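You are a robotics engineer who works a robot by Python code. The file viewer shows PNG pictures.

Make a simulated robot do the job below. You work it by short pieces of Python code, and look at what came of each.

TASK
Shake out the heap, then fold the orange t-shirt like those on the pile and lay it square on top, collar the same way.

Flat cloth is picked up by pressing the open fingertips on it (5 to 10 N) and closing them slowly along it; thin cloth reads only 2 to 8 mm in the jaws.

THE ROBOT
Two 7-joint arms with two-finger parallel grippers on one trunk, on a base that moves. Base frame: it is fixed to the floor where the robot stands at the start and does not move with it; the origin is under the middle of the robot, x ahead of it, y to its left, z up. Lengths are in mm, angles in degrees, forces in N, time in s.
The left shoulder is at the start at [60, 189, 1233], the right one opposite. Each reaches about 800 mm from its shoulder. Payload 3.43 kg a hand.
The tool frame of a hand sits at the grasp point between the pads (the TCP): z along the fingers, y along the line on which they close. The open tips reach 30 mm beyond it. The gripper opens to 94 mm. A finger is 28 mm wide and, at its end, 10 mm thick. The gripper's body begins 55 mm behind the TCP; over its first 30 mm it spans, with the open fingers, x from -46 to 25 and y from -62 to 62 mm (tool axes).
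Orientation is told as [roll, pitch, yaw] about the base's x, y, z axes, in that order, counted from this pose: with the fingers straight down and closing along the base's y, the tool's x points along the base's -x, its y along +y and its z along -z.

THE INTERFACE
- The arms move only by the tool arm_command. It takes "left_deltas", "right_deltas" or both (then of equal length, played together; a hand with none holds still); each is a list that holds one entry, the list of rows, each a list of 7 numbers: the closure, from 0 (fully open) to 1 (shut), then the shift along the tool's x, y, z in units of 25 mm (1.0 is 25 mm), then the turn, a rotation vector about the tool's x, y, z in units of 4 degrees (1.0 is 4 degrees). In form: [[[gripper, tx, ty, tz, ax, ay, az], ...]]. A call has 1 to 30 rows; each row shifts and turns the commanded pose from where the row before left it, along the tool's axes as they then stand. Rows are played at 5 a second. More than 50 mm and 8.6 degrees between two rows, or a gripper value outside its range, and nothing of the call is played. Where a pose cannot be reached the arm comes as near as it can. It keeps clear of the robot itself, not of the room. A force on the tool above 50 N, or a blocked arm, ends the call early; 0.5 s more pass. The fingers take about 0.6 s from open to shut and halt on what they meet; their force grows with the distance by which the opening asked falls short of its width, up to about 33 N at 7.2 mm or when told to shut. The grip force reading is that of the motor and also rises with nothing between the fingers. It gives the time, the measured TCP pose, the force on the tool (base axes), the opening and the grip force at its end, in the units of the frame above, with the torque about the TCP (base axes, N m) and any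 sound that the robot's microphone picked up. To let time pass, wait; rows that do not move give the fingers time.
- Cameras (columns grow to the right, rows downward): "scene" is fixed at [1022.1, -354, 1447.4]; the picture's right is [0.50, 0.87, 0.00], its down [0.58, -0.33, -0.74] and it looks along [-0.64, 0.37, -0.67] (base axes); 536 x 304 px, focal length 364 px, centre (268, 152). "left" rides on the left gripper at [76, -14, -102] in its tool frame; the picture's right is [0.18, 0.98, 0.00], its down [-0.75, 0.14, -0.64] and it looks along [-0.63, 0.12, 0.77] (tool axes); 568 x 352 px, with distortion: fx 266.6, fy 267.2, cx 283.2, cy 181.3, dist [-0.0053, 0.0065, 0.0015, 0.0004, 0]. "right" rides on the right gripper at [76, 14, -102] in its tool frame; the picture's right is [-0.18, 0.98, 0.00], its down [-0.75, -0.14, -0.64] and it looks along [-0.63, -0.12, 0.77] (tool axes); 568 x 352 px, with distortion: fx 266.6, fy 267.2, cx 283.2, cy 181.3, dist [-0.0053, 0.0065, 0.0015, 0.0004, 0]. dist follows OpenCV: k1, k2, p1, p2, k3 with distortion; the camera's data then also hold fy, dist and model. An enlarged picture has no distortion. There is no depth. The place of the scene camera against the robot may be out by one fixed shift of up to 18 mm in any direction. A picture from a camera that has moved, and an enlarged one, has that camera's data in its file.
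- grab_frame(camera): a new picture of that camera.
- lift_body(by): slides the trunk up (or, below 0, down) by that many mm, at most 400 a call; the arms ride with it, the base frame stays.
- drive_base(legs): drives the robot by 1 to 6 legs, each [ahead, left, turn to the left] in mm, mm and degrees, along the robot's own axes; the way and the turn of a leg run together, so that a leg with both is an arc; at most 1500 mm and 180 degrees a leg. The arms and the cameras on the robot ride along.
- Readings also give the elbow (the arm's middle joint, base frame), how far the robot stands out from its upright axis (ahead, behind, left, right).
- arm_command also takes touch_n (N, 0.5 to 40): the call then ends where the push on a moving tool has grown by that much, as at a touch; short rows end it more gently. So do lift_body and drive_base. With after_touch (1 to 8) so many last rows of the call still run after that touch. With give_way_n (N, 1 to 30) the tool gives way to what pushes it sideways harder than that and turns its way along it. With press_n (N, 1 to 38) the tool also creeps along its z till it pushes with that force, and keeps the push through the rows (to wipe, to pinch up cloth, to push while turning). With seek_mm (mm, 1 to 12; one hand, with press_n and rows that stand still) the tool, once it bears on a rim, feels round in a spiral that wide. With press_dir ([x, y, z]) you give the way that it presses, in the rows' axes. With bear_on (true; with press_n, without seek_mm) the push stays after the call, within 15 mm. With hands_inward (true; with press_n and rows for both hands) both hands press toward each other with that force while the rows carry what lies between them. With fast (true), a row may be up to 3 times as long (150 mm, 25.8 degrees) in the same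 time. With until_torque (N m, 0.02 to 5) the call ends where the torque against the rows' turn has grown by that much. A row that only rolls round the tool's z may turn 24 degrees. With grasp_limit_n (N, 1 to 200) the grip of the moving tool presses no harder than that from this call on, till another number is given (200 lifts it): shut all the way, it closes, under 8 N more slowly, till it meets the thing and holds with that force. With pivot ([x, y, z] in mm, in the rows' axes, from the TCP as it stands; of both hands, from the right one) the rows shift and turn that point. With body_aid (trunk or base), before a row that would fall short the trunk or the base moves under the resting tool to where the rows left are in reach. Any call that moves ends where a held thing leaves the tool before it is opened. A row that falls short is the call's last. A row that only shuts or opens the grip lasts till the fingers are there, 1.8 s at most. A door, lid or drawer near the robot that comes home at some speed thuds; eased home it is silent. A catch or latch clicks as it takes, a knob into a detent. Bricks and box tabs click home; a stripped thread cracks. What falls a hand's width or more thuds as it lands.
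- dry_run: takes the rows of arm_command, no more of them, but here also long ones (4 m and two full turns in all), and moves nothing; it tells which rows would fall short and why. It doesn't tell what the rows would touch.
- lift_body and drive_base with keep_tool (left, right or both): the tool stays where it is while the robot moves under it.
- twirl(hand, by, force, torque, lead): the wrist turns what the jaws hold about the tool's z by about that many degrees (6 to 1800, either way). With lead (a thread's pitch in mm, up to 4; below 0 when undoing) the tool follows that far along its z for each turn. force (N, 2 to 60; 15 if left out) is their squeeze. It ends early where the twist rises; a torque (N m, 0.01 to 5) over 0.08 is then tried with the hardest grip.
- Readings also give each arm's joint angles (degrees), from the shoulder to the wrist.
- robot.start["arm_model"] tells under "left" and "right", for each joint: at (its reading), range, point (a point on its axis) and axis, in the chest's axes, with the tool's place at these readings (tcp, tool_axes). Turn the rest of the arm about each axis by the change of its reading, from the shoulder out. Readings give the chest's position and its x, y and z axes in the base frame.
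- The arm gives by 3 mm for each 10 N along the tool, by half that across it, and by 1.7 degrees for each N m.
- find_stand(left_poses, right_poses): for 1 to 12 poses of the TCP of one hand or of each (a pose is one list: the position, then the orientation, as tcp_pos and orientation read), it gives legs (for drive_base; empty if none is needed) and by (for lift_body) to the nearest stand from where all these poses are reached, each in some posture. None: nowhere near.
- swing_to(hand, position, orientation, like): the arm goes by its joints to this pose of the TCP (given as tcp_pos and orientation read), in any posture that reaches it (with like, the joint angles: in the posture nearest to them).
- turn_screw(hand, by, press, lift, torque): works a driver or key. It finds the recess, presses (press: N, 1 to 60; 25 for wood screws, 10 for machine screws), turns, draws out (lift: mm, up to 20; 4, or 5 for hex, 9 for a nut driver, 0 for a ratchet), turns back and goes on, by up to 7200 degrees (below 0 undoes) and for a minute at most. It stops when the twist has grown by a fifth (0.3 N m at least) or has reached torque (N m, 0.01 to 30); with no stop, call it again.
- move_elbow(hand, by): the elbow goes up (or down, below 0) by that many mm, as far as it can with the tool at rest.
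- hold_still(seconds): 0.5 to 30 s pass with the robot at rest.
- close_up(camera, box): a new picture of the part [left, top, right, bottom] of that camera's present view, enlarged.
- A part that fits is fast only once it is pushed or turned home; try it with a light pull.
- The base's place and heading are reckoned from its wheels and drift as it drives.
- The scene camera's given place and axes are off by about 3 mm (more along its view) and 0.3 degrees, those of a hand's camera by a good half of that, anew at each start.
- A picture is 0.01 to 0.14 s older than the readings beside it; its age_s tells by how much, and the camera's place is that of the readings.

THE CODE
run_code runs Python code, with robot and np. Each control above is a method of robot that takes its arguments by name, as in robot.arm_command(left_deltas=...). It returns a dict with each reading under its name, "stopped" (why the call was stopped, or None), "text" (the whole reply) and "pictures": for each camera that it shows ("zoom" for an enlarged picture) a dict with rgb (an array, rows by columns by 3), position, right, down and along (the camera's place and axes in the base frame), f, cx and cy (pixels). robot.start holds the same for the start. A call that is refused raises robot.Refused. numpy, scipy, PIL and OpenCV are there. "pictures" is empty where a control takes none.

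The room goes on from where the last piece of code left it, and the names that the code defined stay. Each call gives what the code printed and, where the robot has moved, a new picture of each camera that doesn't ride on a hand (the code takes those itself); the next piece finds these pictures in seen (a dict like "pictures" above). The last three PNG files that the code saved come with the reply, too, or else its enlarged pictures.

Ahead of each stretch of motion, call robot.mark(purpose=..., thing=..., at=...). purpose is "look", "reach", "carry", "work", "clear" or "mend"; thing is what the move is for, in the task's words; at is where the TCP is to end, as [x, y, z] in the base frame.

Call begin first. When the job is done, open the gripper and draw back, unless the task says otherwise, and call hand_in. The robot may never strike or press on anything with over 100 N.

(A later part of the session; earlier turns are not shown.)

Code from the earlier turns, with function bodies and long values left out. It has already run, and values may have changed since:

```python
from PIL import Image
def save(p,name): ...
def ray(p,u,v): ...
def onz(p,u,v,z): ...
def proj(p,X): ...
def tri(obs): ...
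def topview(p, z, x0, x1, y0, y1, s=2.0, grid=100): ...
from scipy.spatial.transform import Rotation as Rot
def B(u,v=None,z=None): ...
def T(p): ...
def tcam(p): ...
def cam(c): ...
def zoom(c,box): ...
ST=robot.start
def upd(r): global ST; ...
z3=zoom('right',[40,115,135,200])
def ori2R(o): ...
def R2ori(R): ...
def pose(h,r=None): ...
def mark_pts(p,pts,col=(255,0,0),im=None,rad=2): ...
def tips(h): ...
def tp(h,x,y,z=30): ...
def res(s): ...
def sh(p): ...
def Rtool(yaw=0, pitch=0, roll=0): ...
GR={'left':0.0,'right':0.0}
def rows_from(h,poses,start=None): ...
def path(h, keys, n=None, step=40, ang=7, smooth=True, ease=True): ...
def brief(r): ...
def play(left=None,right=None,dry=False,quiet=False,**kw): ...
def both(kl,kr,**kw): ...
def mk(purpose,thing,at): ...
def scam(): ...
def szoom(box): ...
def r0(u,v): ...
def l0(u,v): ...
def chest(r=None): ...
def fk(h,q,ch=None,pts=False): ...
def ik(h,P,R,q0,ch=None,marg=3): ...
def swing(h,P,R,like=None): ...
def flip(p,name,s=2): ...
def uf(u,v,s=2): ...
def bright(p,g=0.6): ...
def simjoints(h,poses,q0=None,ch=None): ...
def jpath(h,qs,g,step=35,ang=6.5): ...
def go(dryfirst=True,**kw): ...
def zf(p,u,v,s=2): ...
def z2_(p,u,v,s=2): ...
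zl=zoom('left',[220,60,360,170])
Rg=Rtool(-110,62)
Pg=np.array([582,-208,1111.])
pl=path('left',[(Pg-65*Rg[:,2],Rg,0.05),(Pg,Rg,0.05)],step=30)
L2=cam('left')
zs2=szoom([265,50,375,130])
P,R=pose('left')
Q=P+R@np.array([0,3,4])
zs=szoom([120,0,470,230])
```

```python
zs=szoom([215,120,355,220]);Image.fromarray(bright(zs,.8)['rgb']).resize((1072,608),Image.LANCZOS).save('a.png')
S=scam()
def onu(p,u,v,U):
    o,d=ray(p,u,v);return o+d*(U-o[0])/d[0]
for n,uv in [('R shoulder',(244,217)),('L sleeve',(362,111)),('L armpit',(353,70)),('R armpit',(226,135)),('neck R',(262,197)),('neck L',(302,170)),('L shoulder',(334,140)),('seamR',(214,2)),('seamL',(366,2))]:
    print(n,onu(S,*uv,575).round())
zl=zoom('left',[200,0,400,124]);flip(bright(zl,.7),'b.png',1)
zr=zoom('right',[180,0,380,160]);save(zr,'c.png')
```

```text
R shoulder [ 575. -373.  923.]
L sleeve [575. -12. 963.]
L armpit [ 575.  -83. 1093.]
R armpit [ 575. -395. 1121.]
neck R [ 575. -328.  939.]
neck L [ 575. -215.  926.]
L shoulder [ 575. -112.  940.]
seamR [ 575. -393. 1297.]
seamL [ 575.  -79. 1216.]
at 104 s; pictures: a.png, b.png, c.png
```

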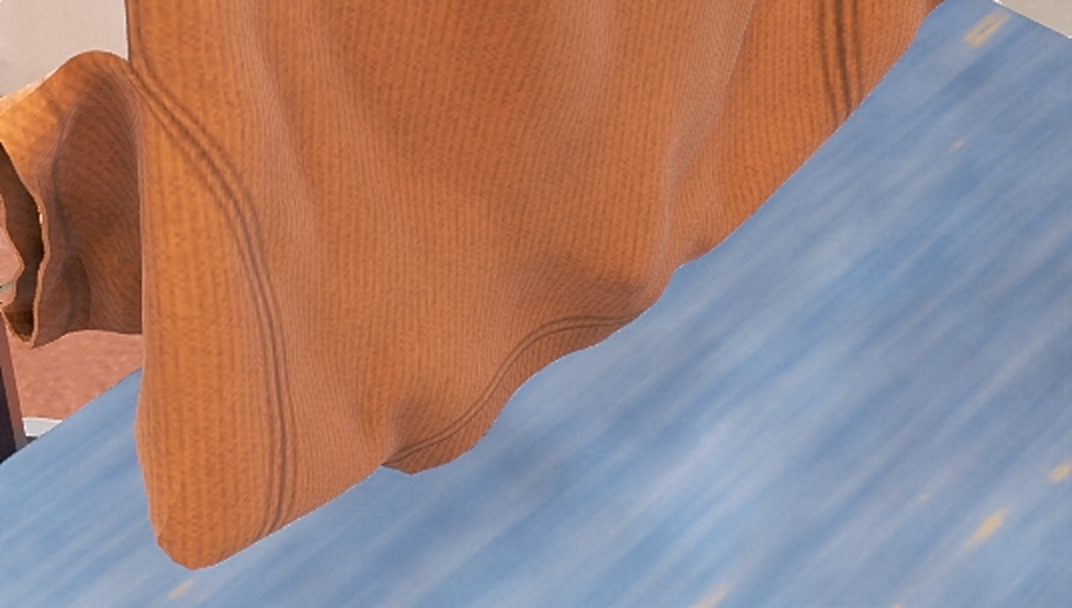

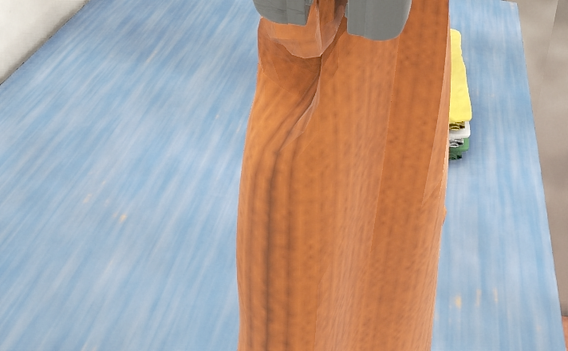

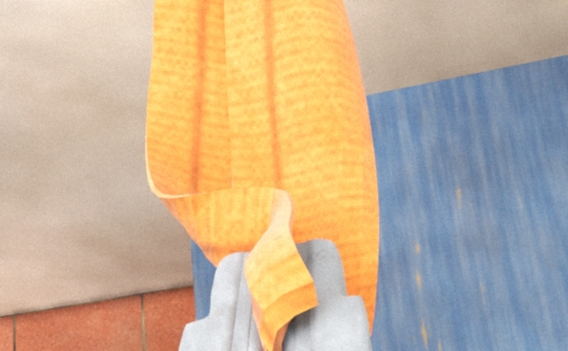

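```python
def Rv(th): return Rot.from_euler('y',-th,degrees=True).as_matrix()
RL0=Rtool(-90,38);RR0=Rtool(90,50,-180)
def laykeys(du,dv,c=-130):
    ks=[(895,1290,45),(840,1215,45),(650,1030,35),(500,900,22),(425,850,12)]
    kl=[((u-du,c+146-dv,z-8),Rv(th)@RL0,1) for u,z,th in ks]
    kr=[((u-du,c-142-dv,z),Rv(th)@RR0,1) for u,z,th in ks]
    return kl,kr
for bu in (190,220):
    kl,kr=laykeys(bu-110,-130+221)
    b=both(kl,kr);print(bu,len(b['left']))
    for h in b:
        js=simjoints(h,b[h]);print(h,[j for j in js if j[1]>1 or j[2]>1][:2],js[len(js)//3][0],js[-1][0])
    play(dry=True,**b)
S=scam()
print(proj(S,[(870,-130-160,800),(760,-130-250,800),(870,-130,800),(760,120,800),(420,-290,800)])[0].round())
```

```text
190 24
left [] [10, 33, 24, 60, -113, -49, 23] [31, 33, 84, 80, -84, -38, -47]
right [([11, 68, -12, 20, -125, -91, -104], np.float64(4.5), np.float64(1.8)), ([11, 70, -12, 20, -124, -85, -111], np.float64(5.5), np.float64(2.2))] [11, 44, 14, 57, -109, -63, -159] [27, 33, 92, 51, -129, -52, -169]
right hand would fall short: row 4, 5, 6, 16, 17, 18, 19, 20, 21, 22, 23, 24 (row 4: the arm is stretched; short by 29.0 mm and 5.0 degrees; another posture of the arm reaches the last pose; with body_aid the robot looks for a place from which the rows are in reach)
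220 24
left [] [11, 27, 24, 72, -108, -48, 15] [38, 36, 83, 85, -82, -37, -57]
right [([16, 0, 92, 41, -109, -63, -169], np.float64(3.3), np.float64(2.6)), ([17, 0, 92, 46, -112, -62, -169], np.float64(7.4), np.float64(6.0))] [12, 26, 46, 41, -110, -64, -157] [30, 33, 92, 55, -132, -51, -169]
right hand would fall short: row 15, 16, 17, 18, 19, 20, 21, 22, 23, 24 (row 15: joint 3, 7 at its end (1 is at the shoulder); short by 32.0 mm and 1.0 degrees; another posture of the arm reaches the last pose; with body_aid the robot looks for a place from which the rows are in reach)
[[405. 331.]
 [319. 325.]
 [445. 269.]
 [445. 173.]
 [226. 192.]]
at 104 s; pictures: scene
```

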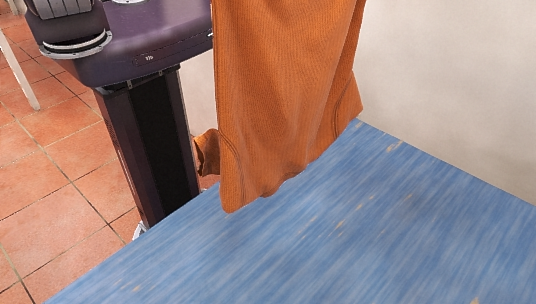

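```python
def laykeys(du,dv,c=-105):
    ks=[(885,1290,45,0,-180,50),(835,1215,42,0,-175,50),(650,1030,20,0,-165,55),(500,900,5,0,-158,58),(425,852,0,0,-152,58)]
    kl=[((u-du,c+146-dv,z-8),Rv(th+8)@RL0,1) for u,z,th,_,_,_ in ks]
    kr=[((u-du,c-142-dv,z),Rv(th)@Rtool(90,pit,rl),1) for u,z,th,_,rl,pit in ks]
    return kl,kr
for bu in (200,220):
    kl,kr=laykeys(bu-110,-105+221)
    b=both(kl,kr);print(bu,len(b['left']))
    for h in b:
        js=simjoints(h,b[h]);print(h,[j for j in js if j[1]>1 or j[2]>1][:2],js[len(js)//3][0],js[2*len(js)//3][0],js[-1][0])
    play(dry=True,**b)
```

```text
200 25
left [] [10, 34, 19, 62, -108, -49, 18] [16, 19, 50, 93, -92, -44, -16] [31, 36, 78, 86, -84, -36, -46]
right [] [11, 35, 38, 34, -114, -67, -145] [18, 19, 69, 64, -111, -64, -157] [36, 43, 82, 64, -122, -53, -161]
every row is in reach
220 25
left [] [11, 29, 21, 68, -105, -48, 13] [16, 16, 51, 97, -90, -44, -20] [35, 36, 80, 87, -84, -35, -51]
right [] [12, 29, 40, 42, -112, -66, -149] [19, 17, 68, 70, -111, -63, -161] [40, 44, 81, 67, -123, -50, -164]
every row is in reach
at 104 s; pictures: scene
```

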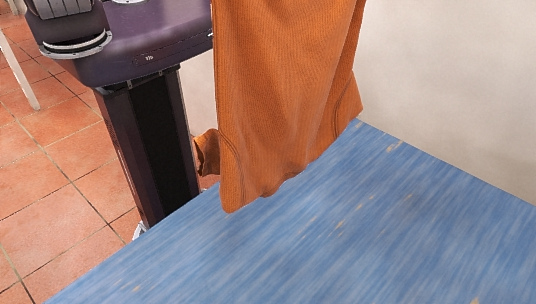

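```python
Pl,Rl=pose('left');Pr,Rq=pose('right')
sl=[];sr=[]
ds=[(0,0,0),(45,0,-75),(45,0,-75),(0,0,0),(0,0,0),(45,0,-75),(45,0,-75),(0,0,0),(0,0,0),(45,0,-75),(45,0,-75),(10,0,-10),(10,0,-10)]
for d in ds:
    sl.append((Pl+np.array(d)+[2,6,0],Rl,1));sr.append((Pr+np.array(d)+[0,-4,0],Rq,1))
mk('work','shake out the t-shirt',sl[-1][0])
go(left=sl,right=sr,fast=True)
zs=szoom([120,0,470,230]);Image.fromarray(bright(zs,.8)['rgb']).resize((1072,608),Image.LANCZOS).save('c.png')
```

```text
t 107.3 stop None
 left P [ 583.   -79.  1360.2] z-axis [ 0.   -0.58 -0.82] y-axis [ 1. -0.  0.] F [-0.3 -1.  -0.9] w 6.2 gf 15.2 J [11, 19, 3, 74, -145, -91, 78]
 right P [ 583.7 -368.5 1370.4] z-axis [ 0.    0.79 -0.61] y-axis [ 1. -0. -0.] F [ 0.5  0.6 -0.5] w 7.0 gf 10.7 J [16, 12, 27, 59, -130, -98, -106]
 chest [ 111. -221. 1238.] ["left joints allow a turn about the tool's z of: [250.0, -90.0]", "right joints allow a turn about the tool's z of: [280.0, -70.0]"]
at 108 s; pictures: scene, c.png
```

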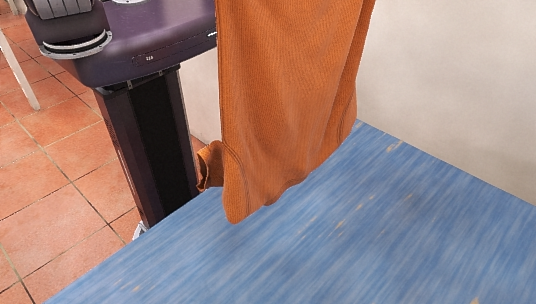

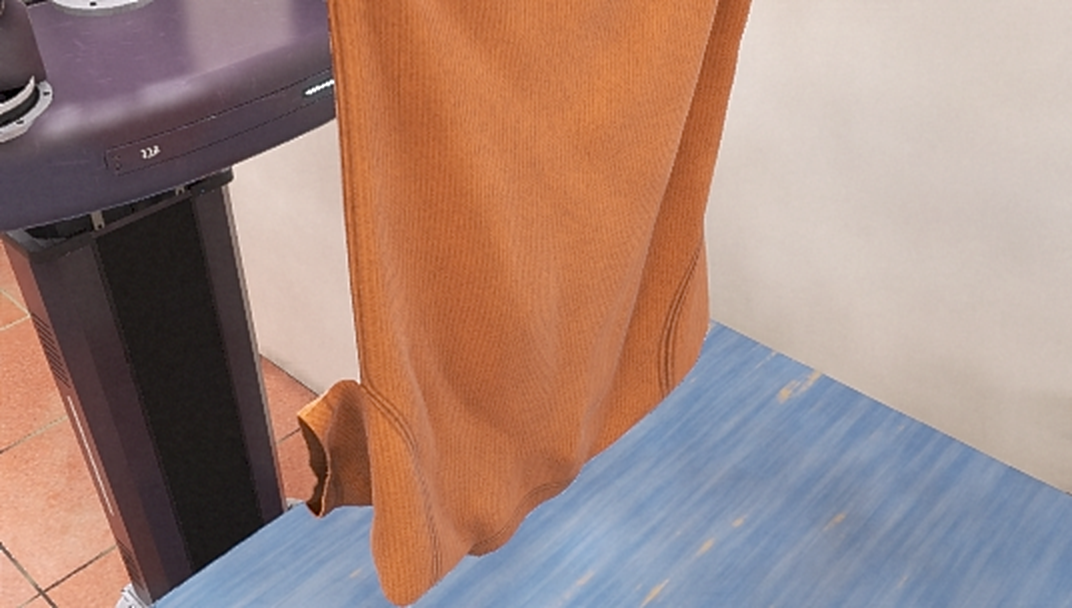

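```python
S=scam()
print([onz(S,202,165,z).round() for z in (1000,1030,1060)])
mk('carry','the t-shirt to the table',(683,37,1360))
r=upd(robot.drive_base(legs=[[100,117,0.5]]));brief(r);print(r['robot x, y, heading'],r['stands out'])
zs=szoom([200,0,536,230]);Image.fromarray(bright(zs,.8)['rgb']).resize((1072,608),Image.LANCZOS).save('c.png')
```

```text
[array([ 488., -385., 1000.]), array([ 515., -402., 1030.]), array([ 543., -420., 1060.])]
t 111.5 stop None
 left P [ 682.4   39.3 1361.2] z-axis [ 0.01 -0.57 -0.82] y-axis [1.   0.01 0.01] F [-0.4 -0.8 -0.3] w 6.2 gf 15.2 J [11, 19, 3, 74, -146, -90, 78]
 right P [ 685.9 -251.  1371. ] z-axis [-0.01  0.79 -0.61] y-axis [1.   0.01 0.  ] F [ 0.3  0.4 -0.1] w 7.0 gf 10.9 J [16, 12, 27, 59, -130, -98, -106]
 chest [ 211. -109. 1238.] []
[237.0, -46.8, 16.4] [520.0, 250.0, 320.0, 360.0]
at 112 s; pictures: scene, c.png
```

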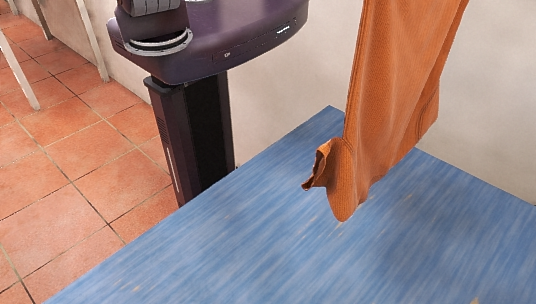

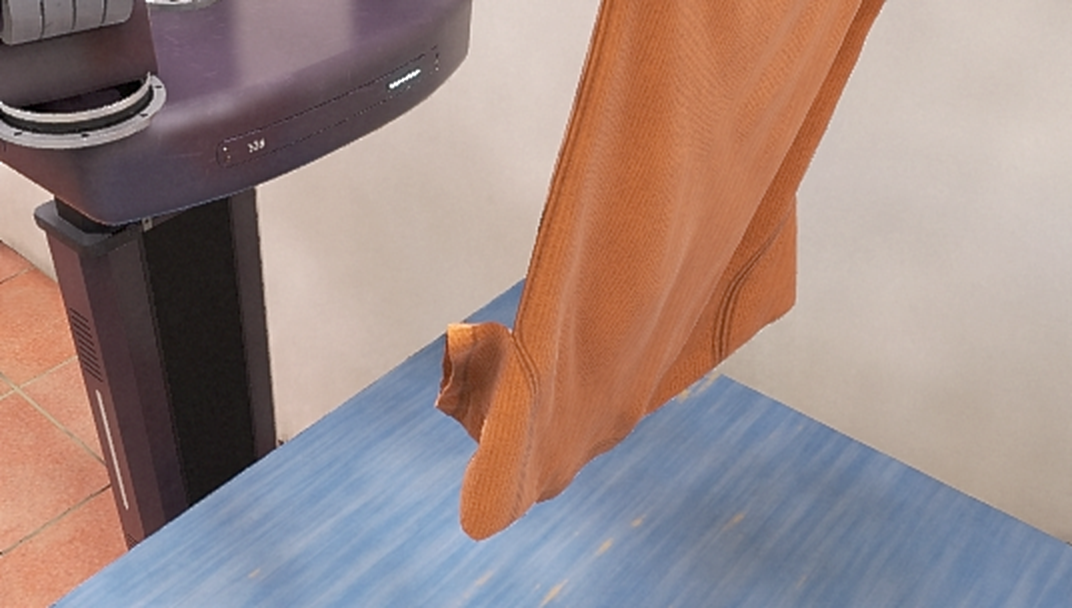

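```python
c=-106
ks=[(800,1350,25,-180,50),(885,1290,45,-180,50),(835,1215,42,-175,50),(650,1030,20,-165,55),(505,903,5,-158,58),(425,856,0,-152,58)]
kl=[((u,c+146,z-8),Rv(th+8)@RL0,1) for u,z,th,_,_ in ks]
kr=[((u,c-143,z),Rv(th)@Rtool(90,pit,rl),1) for u,z,th,rl,pit in ks]
b=both(kl,kr,step=36,ang=7);print(len(b['left']))
mk('work','lay the t-shirt flat, face down',kl[-1][0])
go(**b)
zs=szoom([190,110,536,304]);Image.fromarray(bright(zs,.9)['rgb']).resize((1072,608),Image.LANCZOS).save('c.png')
flip(cam('left'),'a.png',1);save(cam('right'),'b.png')
```

```text
27
t 119.3 stop None
 left P [428.   41.1 847.3] z-axis [ 0.11 -0.62 -0.78] y-axis [0.99 0.   0.14] F [-0.3 -0.7 -0.1] w 6.2 gf 14.7 J [33, 39, 73, 91, -82, -36, -51]
 right P [ 428.5 -247.9  855.1] z-axis [ 0.    0.85 -0.53] y-axis [ 0.88 -0.25 -0.39] F [0.3 0.1 0. ] w 7.0 gf 11.0 J [39, 44, 78, 70, -121, -51, -165]
 chest [ 211. -109. 1238.] ["left joints allow a turn about the tool's z of: [140.0, -250.0]", "right joints allow a turn about the tool's z of: [360.0, -10.0]"]
at 120 s; pictures: scene, c.png, a.png, b.png
```

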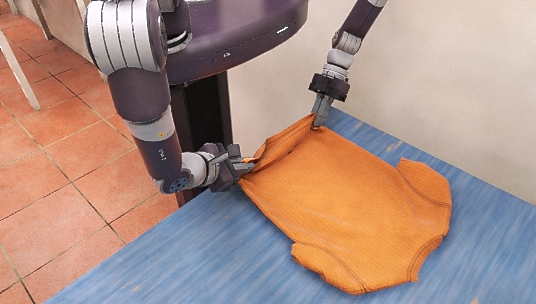

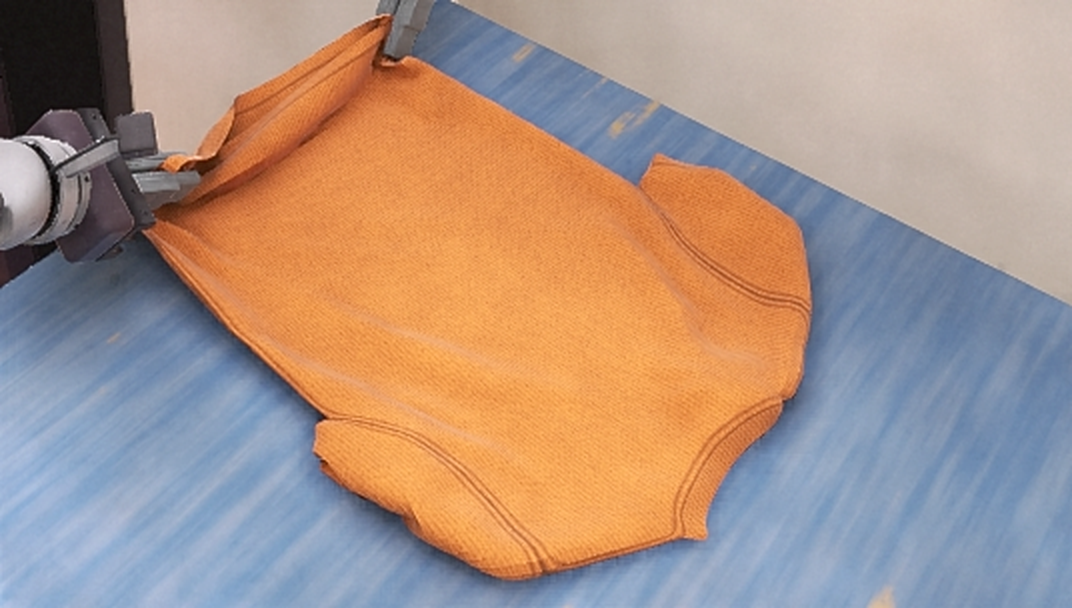

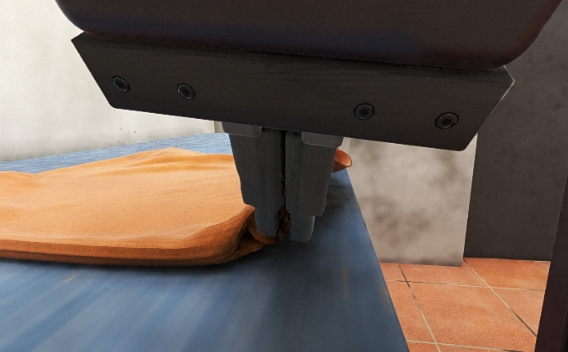

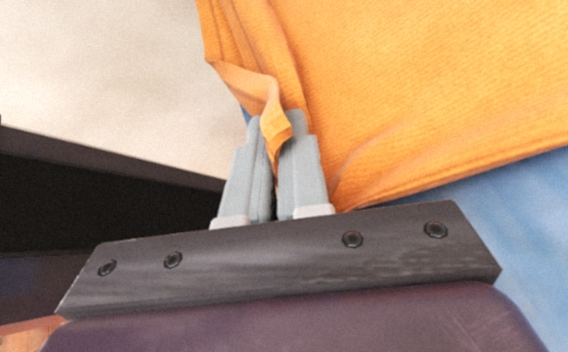

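```python
def tv(p,z=805,name='t.png',box=(350,900,-400,190),s=0.7,g=50):
    Image.fromarray(topview(p,z,box[0],box[1],box[2],box[3],s,g)).save(name)
tv(zs,805,'t.png')
z=szoom([210,100,350,200]);Image.fromarray(z['rgb']).resize((1072,608),Image.LANCZOS).save('a.png')
```

```text
at 120 s; pictures: t.png, a.png
```

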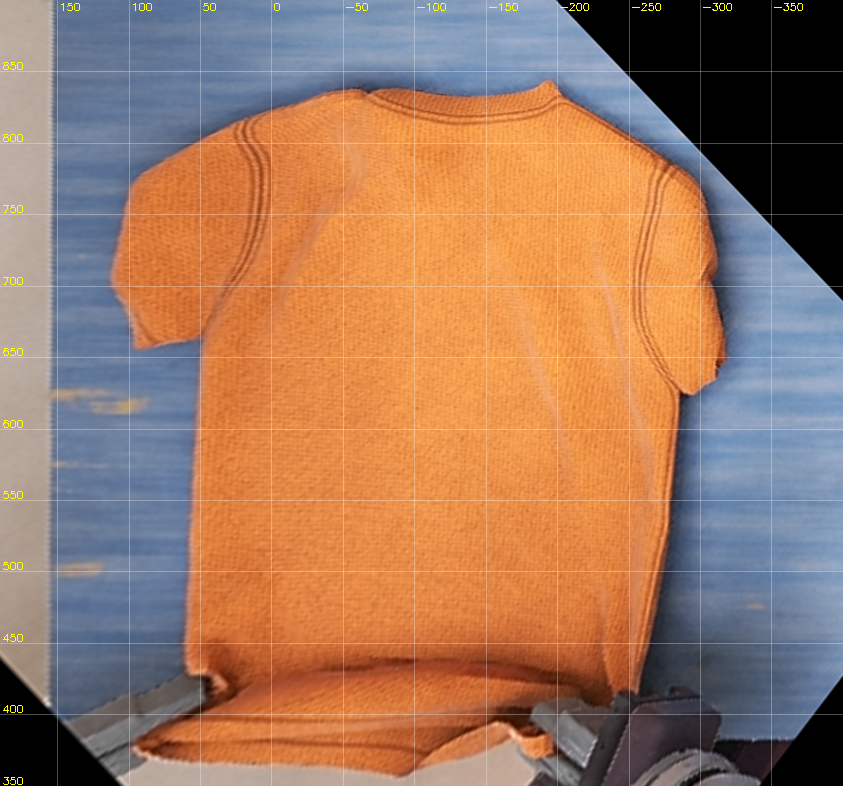

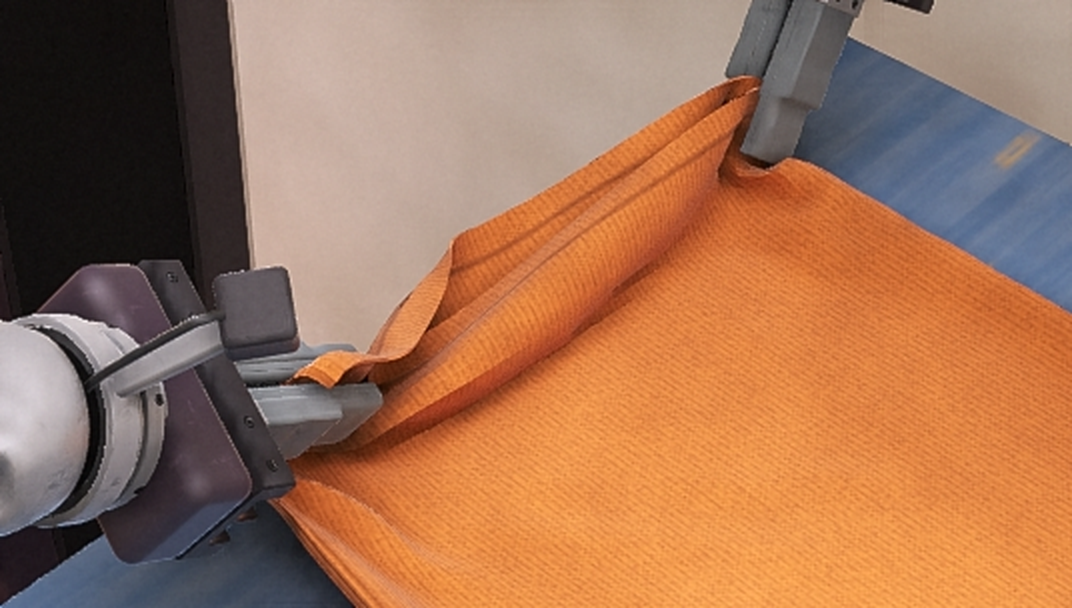

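```python
mk('work','lay the hem flat',(390,41,847))
r=upd(robot.drive_base(legs=[[-38,0,0]]));brief(r)
z=szoom([200,90,360,210]);Image.fromarray(z['rgb']).resize((1072,608),Image.LANCZOS).save('a.png')
flip(cam('left'),'b.png',1)
```

```text
t 121.4 stop None
 left P [389.5  41.  847.1] z-axis [ 0.11 -0.62 -0.78] y-axis [0.99 0.   0.14] F [ 0.1 -1.  -0.3] w 6.2 gf 15.2 J [33, 39, 73, 91, -82, -36, -51]
 right P [ 390.2 -247.9  855.3] z-axis [-0.    0.85 -0.53] y-axis [ 0.88 -0.25 -0.4 ] F [ 0.7 -0.   0. ] w 7.0 gf 10.5 J [38, 45, 78, 70, -121, -51, -165]
 chest [ 173. -108. 1238.] []
at 122 s; pictures: scene, a.png, b.png
```

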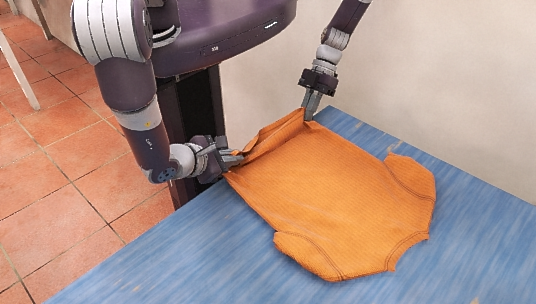

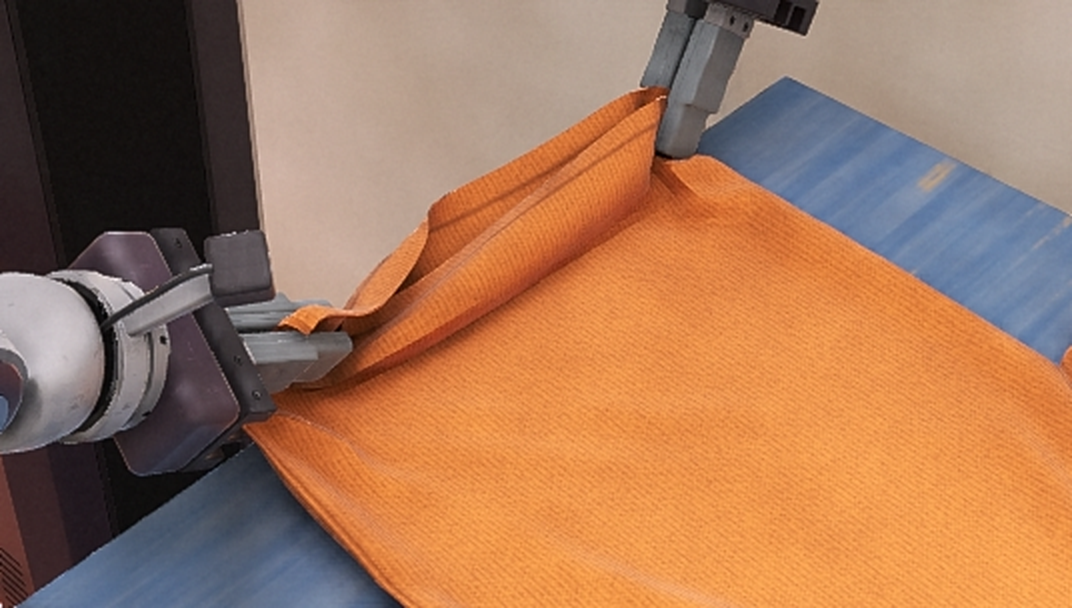

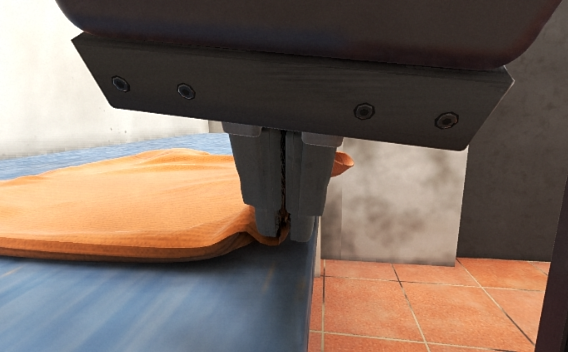

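```python
Pl,Rl=pose('left');Pr,Rq=pose('right')
Rl2=Rv(22)@Rl
kl=[(Pl+[-8,0,0],Rv(12)@Rl,1),(Pl+[-16,2,0],Rl2,0.6),(Pl+[-24,12,12],Rl2,0.55),(Pl+[-20,45,60],Rv(12)@Rl,0.55),(Pl+[20,50,130],Rl,0.55)]
kr=[(Pr+[-3,0,0],Rq,1),(Pr+[-12,-2,2],Rq,0.6),(Pr+[-26,-14,10],Rq,0.55),(Pr+[-22,-55,50],Rq,0.55),(Pr+[20,-60,130],Rtool(90,58,-140),0.55)]
sl=kl[:2]+[kl[1]]+kl[2:3]+[((np.array(kl[2][0])+kl[3][0])/2,Rv(17)@Rl,.55),kl[3],((np.array(kl[3][0])+kl[4][0])/2,Rv(6)@Rl,.55),kl[4]]
sl=[(Pl+[-4,0,0],Rv(6)@Rl,1)]+[sl[0],(Pl+[-12,1,0],Rv(18)@Rl,0.8)]+sl[1:]
sr=[(Pr,Rq,1),kr[0],(Pr+[-7,-1,1],Rq,.8),kr[1],kr[1],kr[2],((np.array(kr[2][0])+kr[3][0])/2,Rq,.55),kr[3],((np.array(kr[3][0])+kr[4][0])/2,Rtool(90,58,-146),.55),kr[4]]
mk('clear','hem of the t-shirt',kl[-1][0])
go(left=sl,right=sr)
zs=szoom([190,90,470,304]);Image.fromarray(zs['rgb']).resize((1072,608),Image.LANCZOS).save('a.png')
tv(zs,805,'t.png',(320,870,-400,190))
```

```text
t 122.9 stop stopped in row 5 (left hand): the arm was blocked (forearm on something outside); the commanded pose is now the measured one
 left P [378.   41.1 847.5] z-axis [ 0.34 -0.62 -0.71] y-axis [ 0.9  -0.    0.43] F [-0.  -1.1  0.4] w 37.8 gf 0.0 J [49, 38, 84, 86, -79, -42, -79]
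 right P [ 383.  -249.4  856.6] z-axis [-0.    0.85 -0.53] y-axis [ 0.88 -0.25 -0.4 ] F [0.2 0.  0.3] w 37.1 gf 0.0 J [40, 44, 79, 71, -122, -50, -165]
 chest [ 173. -109. 1237.] ["left joints allow a turn about the tool's z of: [100.0, -280.0]", "right joints allow a turn about the tool's z of: [360.0, -10.0]", 'the left forearm leant on something, up to 32 N', 'stops so far: 1', 'stopped in row 5 (left hand): the arm was blocked (forearm on something outside); the commanded pose is now the measured one']
at 124 s; pictures: scene, a.png, t.png
```

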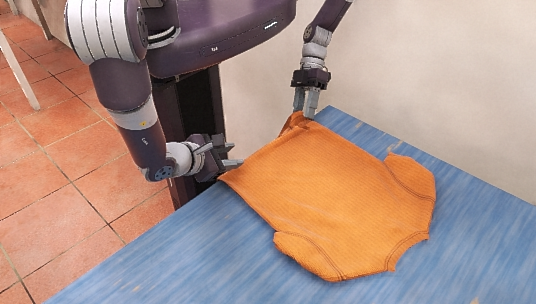

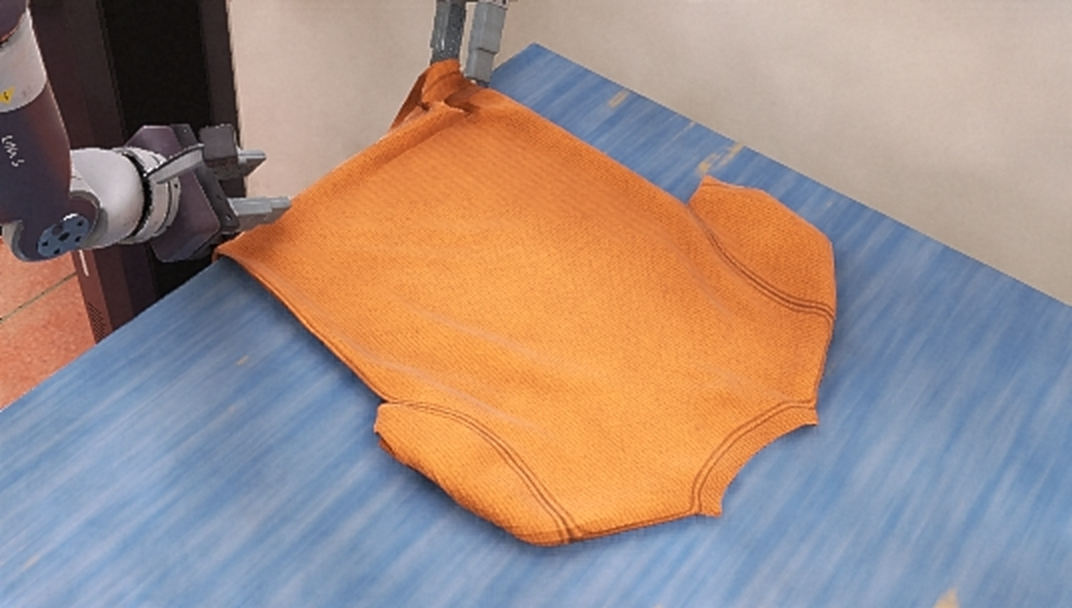

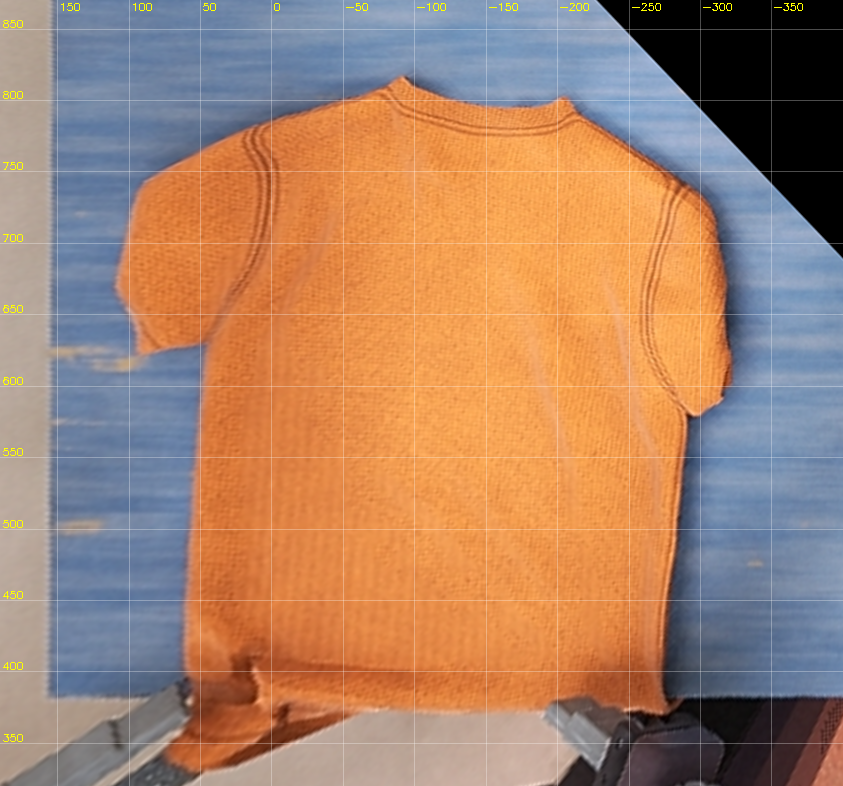

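```python
print(T(ST['left_elbow']).round(),ST['stands out'],fk('left',ST['left_joint angles'],pts=True)[2].round())
GR['left']=0.6;GR['right']=0.6
Pl,Rl=pose('left');Pr,Rq=pose('right')
def elbows(h,poses,ch=None):
    q=np.array(ST[h+'_joint angles'],float);out=[]
    for P,R,g in poses:
        q,e1,e2=ik(h,np.array(P),R,q,ch);pts=fk(h,q,ch,pts=True)[2];out.append((int(pts[:,1].max()),int(q[0]),round(float(e1))))
    return out
kl=[(Pl+[0,0,35],Rv(-12)@Rl,0.55),(Pl+[25,-5,110],Rtool(-70,30),0.55),((500,10,1020),Rtool(-40,40),0.55)]
pl=path('left',kl,step=30)
print(elbows('left',pl));print(simjoints('left',pl)[-1])
flip(cam('left'),'a.png',1)
z=szoom([255,90,345,150]);save(z,'b.png')
```

```text
[ 372.  241. 1249.] [310.0, 260.0, 420.0, 400.0] [[ 231.   80. 1138.]
 [ 231.   80. 1238.]
 [ 296.  153. 1364.]
 [ 372.  240. 1250.]
 [ 365.  232. 1157.]
 [ 308.  167.  995.]
 [ 332.  124.  945.]]
[(233, 45, 0), (221, 39, 0), (209, 36, 0), (192, 31, 0), (171, 26, 0), (153, 21, 0), (148, 20, 0), (138, 17, 0), (123, 13, 0), (105, 7, 0), (96, 4, 0)]
([5, 6, 53, 129, -40, -46, -7], np.float64(0.0), np.float64(0.0))
at 125 s; pictures: a.png, b.png
```

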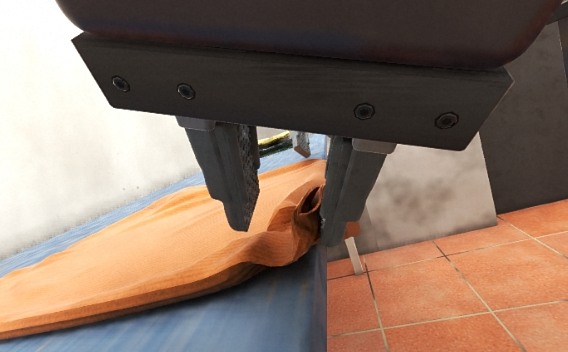

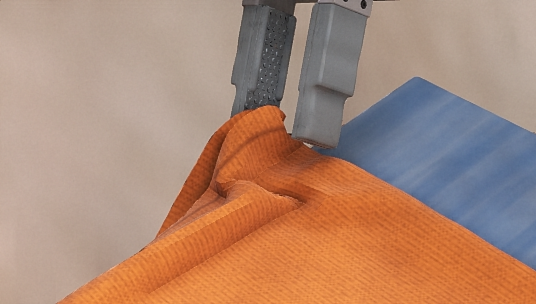

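```python
def jseg(h,q0,q1,g0,g1,step=38,ang=7.5):
    D=np.array([np.array(q0)+(np.array(q1)-np.array(q0))*t for t in np.linspace(0,1,61)])
    ps=[fk(h,x) for x in D];c=[0]
    for a,b in zip(ps[:-1],ps[1:]): c.append(c[-1]+max(np.linalg.norm(a[0]-b[0])/step,np.degrees(Rot.from_matrix(a[1].T@b[1]).magnitude())/ang,1e-6))
    n=int(np.ceil(c[-1]));out=[]
    for t in np.linspace(0,c[-1],n+1)[1:]:
        p,r=fk(h,[np.interp(t,c,D[:,i]) for i in range(7)]);out.append((p,r,g0+(g1-g0)*t/c[-1]))
    return out
def lastq(h,poses):
    q=np.array(ST[h+'_joint angles'],float)
    for P,R,g in poses: q,_,_=ik(h,np.array(P),R,q)
    return q
pl=path('left',[(Pl+[-6,0,35],Rv(-14)@Rl,0.55),(Pl+[15,-5,115],Rtool(-70,28),0.55)],step=30)
qa=lastq('left',pl);qb,e1,e2=ik('left',np.array([700,-20,960.]),Rtool(0,18),[-10,50,20,70,0,20,10]);print(qa.round(),qb.round(),e1,e2)
pl=pl+jseg('left',qa,qb,.55,.55)
pr=path('right',[(Pr+[-3,-20,45],Rq,0.55),(Pr+[40,-25,130],Rtool(85,50,-125),0.55)],step=30)
qa=lastq('right',pr);qc,e1,e2=ik('right',np.array([680,-260,960.]),Rtool(0,18),[0,50,20,70,0,20,0]);print(qa.round(),qc.round(),e1,e2)
pr=pr+jseg('right',qa,qc,.55,.55,ang=8.2)
print(len(pl),len(pr));print([p[0].round().astype(int).tolist() for p in pl]);print([p[0].round().astype(int).tolist() for p in pr[::2]])
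play(left=pl,dry=True);play(right=pr[:30],dry=True)
```

```text
[ 20.  10.  61. 127. -59. -33. -36.] [-14.  36.  38.  77. -20.  12.  33.] 0.008632336685438747 0.011918205414271694
[  37.   13.   65.  104. -120.  -49. -128.] [ -6.  30.  43.  82. -15.   7.  20.] 0.010776746238327601 0.016528079554770553
18 34
[[375, 41, 855], [372, 41, 872], [372, 41, 890], [375, 40, 909], [380, 39, 929], [388, 37, 951], [393, 36, 962], [422, 52, 951], [453, 64, 942], [485, 73, 936], [518, 76, 933], [550, 75, 932], [581, 70, 933], [610, 60, 936], [637, 46, 941], [661, 27, 946], [682, 5, 953], [700, -20, 960]]
[[381, -256, 869], [381, -271, 914], [392, -273, 951], [415, -274, 981], [440, -281, 979], [474, -294, 967], [507, -306, 959], [537, -316, 953], [565, -325, 950], [590, -330, 948], [612, -333, 949], [630, -332, 950], [646, -328, 951], [658, -320, 953], [668, -308, 955], [675, -292, 957], [679, -272, 959]]
left hand would fall short: row 4, 5, 6, 7 (row 4: the arm would meet the robot's body; short by 12.0 mm and 4.0 degrees; another posture of the arm reaches the last pose; with body_aid the robot looks for a place from which the rows are in reach)
every row is in reach
at 125 s; pictures: scene
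```

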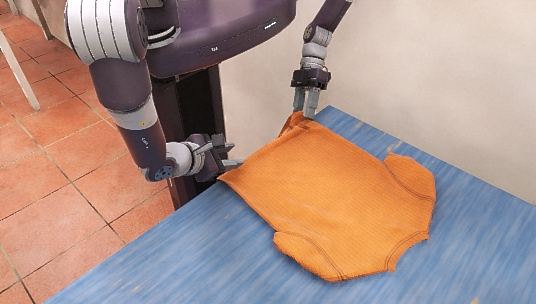

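```python
pl=path('left',[(Pl+[-6,0,33],Rv(-14)@Rl,0.55),(Pl+[22,0,58],Rv(-20)@Rl,0.55),(Pl+[85,0,80],Rtool(-65,28),0.55)],step=30)
qa=lastq('left',pl)
pl=pl+jseg('left',qa,qb,.55,.55)
print(len(pl),max(e[0] for e in elbows('left',pl)))
mk('reach','shoulders of the t-shirt',(700,-20,960))
go(left=pl,right=pr)
L=cam('left');Rr=cam('right');flip(L,'a.png',1);flip(Rr,'b.png',1)
zs=szoom([190,90,470,304]);tv(zs,805,'t.png',(320,870,-400,190))
```

```text
19 236
t 133.8 stop None
 left P [699.1 -21.1 961.6] z-axis [ 0.31 -0.   -0.95] y-axis [0. 1. 0.] F [ 0.3 -0.9  0.4] w 42.1 gf 0.0 J [-14, 30, 49, 69, -18, 14, 31]
 right P [ 679.9 -260.1  959.8] z-axis [ 0.31  0.01 -0.95] y-axis [-0.  1.  0.] F [0.1 0.2 0. ] w 41.3 gf 0.0 J [-5, 25, 53, 75, -9, 9, 14]
 chest [ 175. -108. 1238.] ["left joints allow a turn about the tool's z of: [230.0, -150.0]", "right joints allow a turn about the tool's z of: [160.0, -310.0]", 'stops so far: 1']
at 134 s; pictures: scene, a.png, b.png, t.png
```

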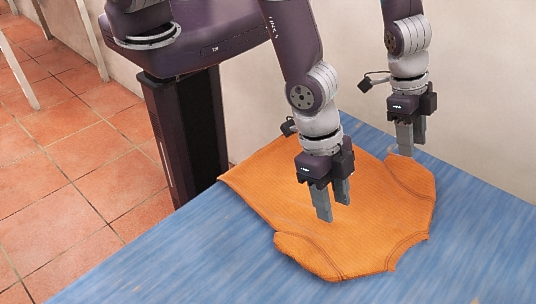

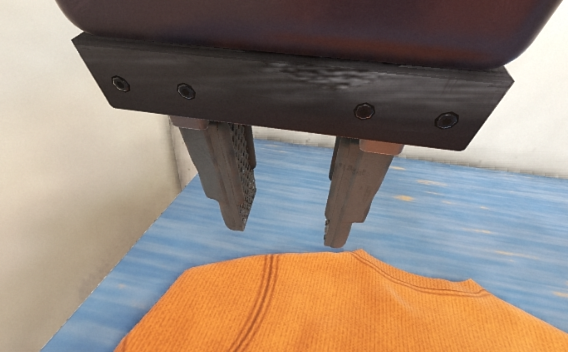

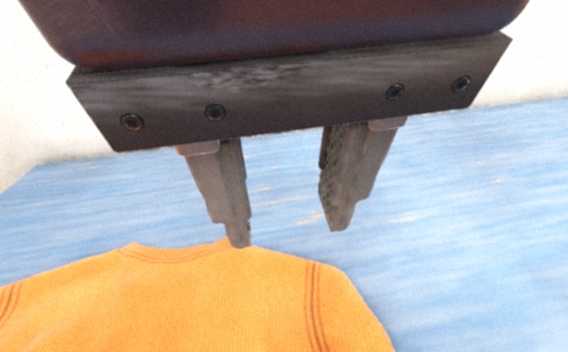

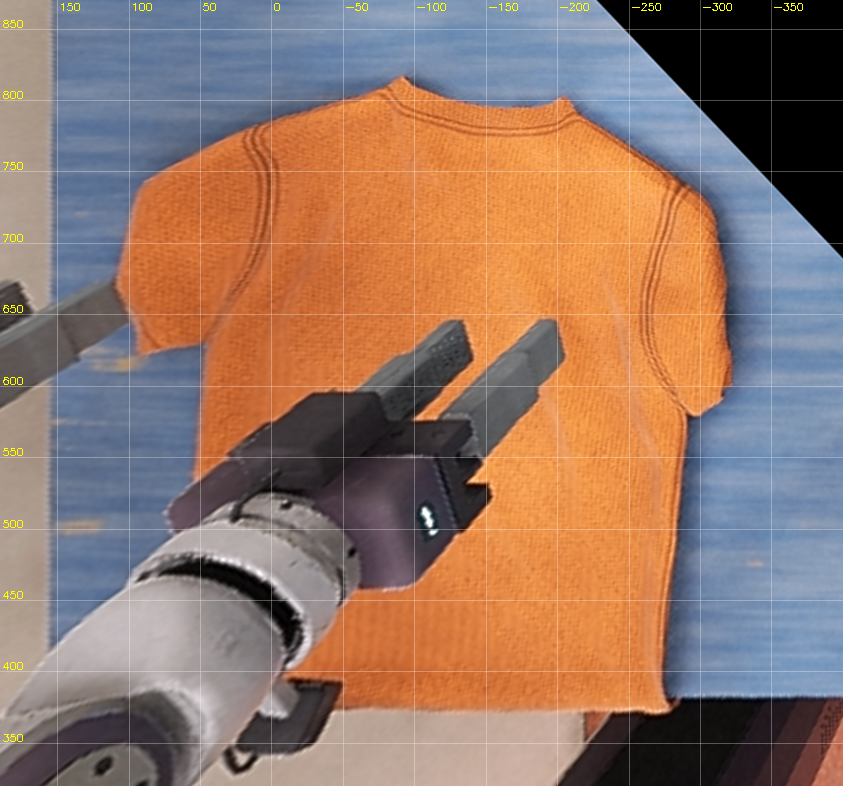

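```python
def spx(u,v,z=805):
    uv=proj(zs,(u,v,z))[0][0];return (zs,uv[0],uv[1])
for n,o in [('collarL',[zf(L,360,249,1),zf(Rr,133,242,1)]),('collarR',[zf(L,470,279,1),zf(Rr,226,237,1)]),
            ('collarL s',[zf(L,360,249,1),spx(816,-92)]),('collarR s',[zf(Rr,226,237,1),spx(802,-206)]),('armL s',[zf(L,272,255,1),spx(783,8)]),('armR s',[zf(Rr,313,262,1),spx(741,-288)])]:
    X,e=tri(o);print(n,X.round(1),np.round(e,1))
Image.fromarray(topview(L,806,650,900,-330,150,0.6,50)).save('a.png')
Image.fromarray(topview(Rr,806,650,900,-400,80,0.6,50)).save('b.png')
print('pile',tri([(z3,135,97),zf(zl,470,121,1)]),tri([(z3,207,37),zf(zl,470,146,1)]))
```

```text
collarL [818.7 -97.7 806.2] [4.7 4.7]
collarR [ 799.1 -205.8  809.5] [4. 4.]
collarL s [814.8 -95.3 806.1] [2.2 2.2]
collarR s [ 803.1 -207.3  809.7] [1.7 1.7]
armL s [ 7.825e+02 -7.000e-01  8.102e+02] [2.8 2.8]
armR s [ 743.7 -293.3  815.6] [0.6 0.6]
pile (array([ 457.13694419, -751.09458403,  882.12397107]), [5.715136839498154, 5.7151368394980455]) (array([ 452.87082081, -741.65502444,  853.31935452]), [3.7626185327439217, 3.7626185327438297])
at 134 s; pictures: a.png, b.png
```

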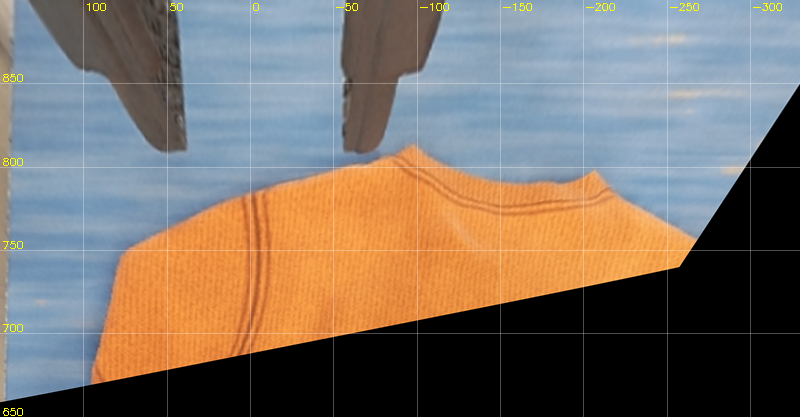

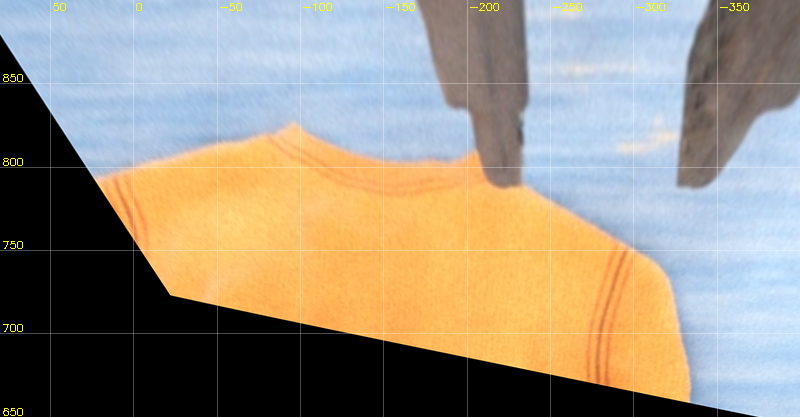

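```python
for U in (420,445):
    pr=path('right',[((U+60,-100,900),Rtool(0,0),.5),((U,55,832),Rtool(0,0),.5),((U,-20,900),Rtool(0,0),.5),((U,-90,850),Rot.from_euler('x',30,degrees=True).as_matrix()@Rtool(0,0),.5)])
    pl=path('left',[((U+330,100,900),Rtool(0,20),.5),((U+370,130,835),Rtool(0,22),.5),((U+370,-20,940),Rtool(0,22),.5),((U+370,-170,850),Rot.from_euler('x',30,degrees=True).as_matrix()@Rtool(0,28),.5)])
    print(U,len(pr),len(pl));play(right=pr,dry=True);play(left=pl,dry=True)
    print(simjoints('right',pr)[-1],simjoints('left',pl)[-1])
```

```text
420 19 16
every row is in reach
left hand would fall short: row 15, 16 (row 15: the arm would meet the other arm; short by 39.0 mm and 6.0 degrees; the last pose is in reach with the trunk moved by -200.0 mm; with body_aid the robot looks for a place from which the rows are in reach)
([-29, 19, 92, 71, 122, 31, -93], np.float64(0.0), np.float64(0.0)) ([-36, 108, -12, 30, -50, 52, 57], np.float64(10.2), np.float64(5.2))
445 19 16
every row is in reach
left hand would fall short: row 15, 16 (row 15: the arm would meet the other arm; short by 28.0 mm and 4.0 degrees; the last pose is in reach with the trunk moved by -200.0 mm; with body_aid the robot looks for a place from which the rows are in reach)
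([-26, 20, 92, 65, 112, 29, -85], np.float64(0.0), np.float64(0.0)) ([-34, 111, -12, 22, -48, 52, 52], np.float64(19.9), np.float64(7.4))
at 134 s; pictures: scene
```

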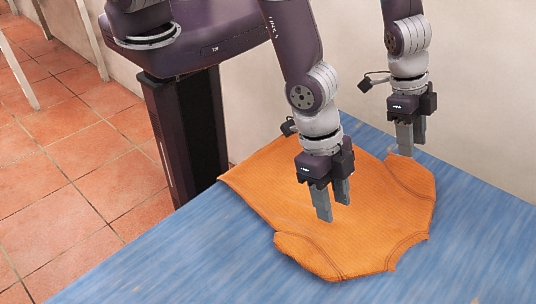

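```python
PL=np.array([778,-28,846.]);PR=np.array([747,-258,846.]);Rp=Rtool(0,20)
mk('reach','shoulders of the t-shirt',PL)
b=both([(PL+[-5,0,35],Rp,.6),(PL,Rp,.6)],[(PR+[-5,0,35],Rp,.6),(PR,Rp,.6)],step=30)
go(**b)
Pl,Rl=pose('left');Pr,Rq=pose('right')
gs=[.6]*6+[.68,.76,.84,.92,1,1]
inn=[0]*6+[2,4,6,8,10,10]
r=play(left=[(Pl+[0,-d,0],Rl,g) for g,d in zip(gs,inn)],right=[(Pr+[0,d,0],Rq,g) for g,d in zip(gs,inn)],press_n=6)
flip(zoom('left',[170,30,400,173]),'a.png',1);flip(zoom('right',[170,30,400,173]),'b.png',1)
save(szoom([290,170,470,300]),'c.png')
```

```text
t 135.5 stop None
 left P [778.  -28.2 846.2] z-axis [ 0.34 -0.   -0.94] y-axis [ 0.  1. -0.] F [ 0.1 -0.6  0.2] w 39.0 gf 0.1 J [-13, 67, 34, 42, -14, 17, 25]
 right P [ 746.5 -258.7  845.7] z-axis [ 0.34 -0.   -0.94] y-axis [-0.  1. -0.] F [-0.1  0.   0.2] w 38.2 gf 0.1 J [-5, 57, 44, 50, -12, 9, 16]
 chest [ 175. -109. 1238.] ["left joints allow a turn about the tool's z of: [200.0, -150.0]", "right joints allow a turn about the tool's z of: [160.0, -260.0]", 'stops so far: 1']
t 138.3 stop None
 left P [784.3 -37.9 832.7] z-axis [ 0.35  0.   -0.94] y-axis [0. 1. 0.] F [0.  0.1 4.6] w 2.3 gf 28.9 J [-14, 73, 30, 38, -14, 20, 26]
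 right P [ 751.2 -249.   837. ] z-axis [ 0.34 -0.01 -0.94] y-axis [ 0.01  1.   -0.  ] F [-1.  -1.5  7.1] w 3.5 gf 27.6 J [-6, 60, 43, 46, -13, 11, 19]
 chest [ 174. -108. 1238.] ["left joints allow a turn about the tool's z of: [200.0, -150.0]", "right joints allow a turn about the tool's z of: [160.0, -240.0]", 'stops so far: 1']
at 139 s; pictures: scene, a.png, b.png, c.png
```

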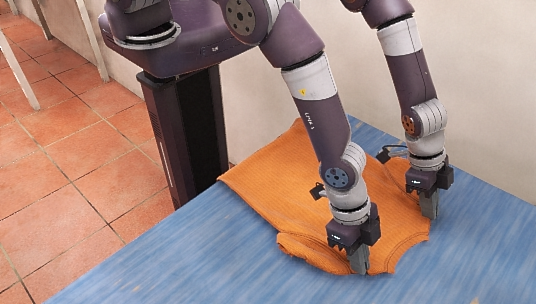

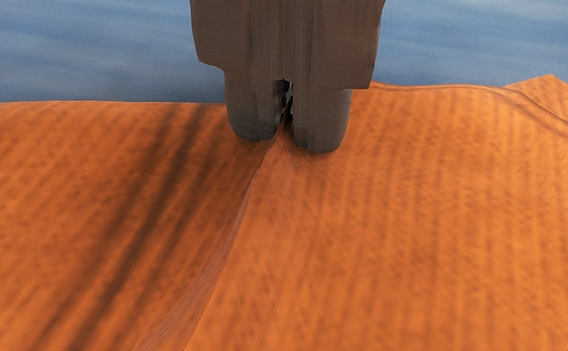

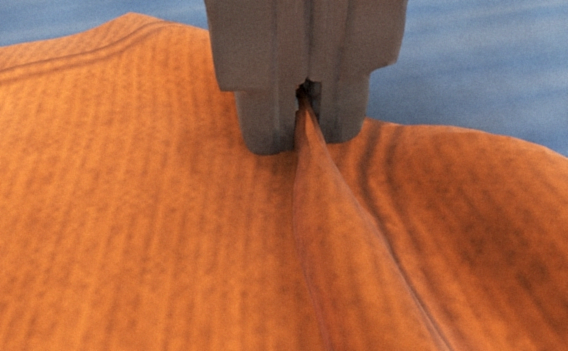

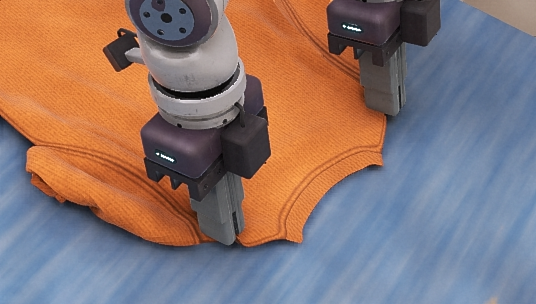

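```python
Pl,Rl=pose('left');Pr,Rq=pose('right')
TL=np.array([844,-3,846.]);TR=np.array([836,-217,848.]);Rp=Rtool(5,30)
mk('work','draw the t-shirt flat onto the table',TL)
b=both([(Pl+[6,0,14],Rtool(1,22),1),(TL,Rp,1)],[(Pr+[8,0,13],Rtool(1,22),1),(TR,Rp,1)],step=14)
print(len(b['left']))
go(**b)
zs=szoom([190,90,500,304]);tv(zs,808,'t.png',(350,920,-400,190))
```

```text
9
t 140.9 stop None
 left P [843.6  -3.4 843.4] z-axis [ 0.5   0.05 -0.87] y-axis [-0.09  1.    0.  ] F [ 0.  -1.4  0.6] w 2.3 gf 28.9 J [-11, 80, 27, 27, -26, 18, 38]
 right P [ 835.3 -216.6  845.7] z-axis [ 0.5   0.05 -0.87] y-axis [-0.09  1.    0.  ] F [-0.1  0.   0. ] w 3.5 gf 28.2 J [-8, 75, 28, 36, -8, 11, 10]
 chest [ 176. -108. 1238.] ["left joints allow a turn about the tool's z of: [220.0, -140.0]", "right joints allow a turn about the tool's z of: [160.0, -190.0]", 'stops so far: 1']
at 141 s; pictures: scene, t.png
```

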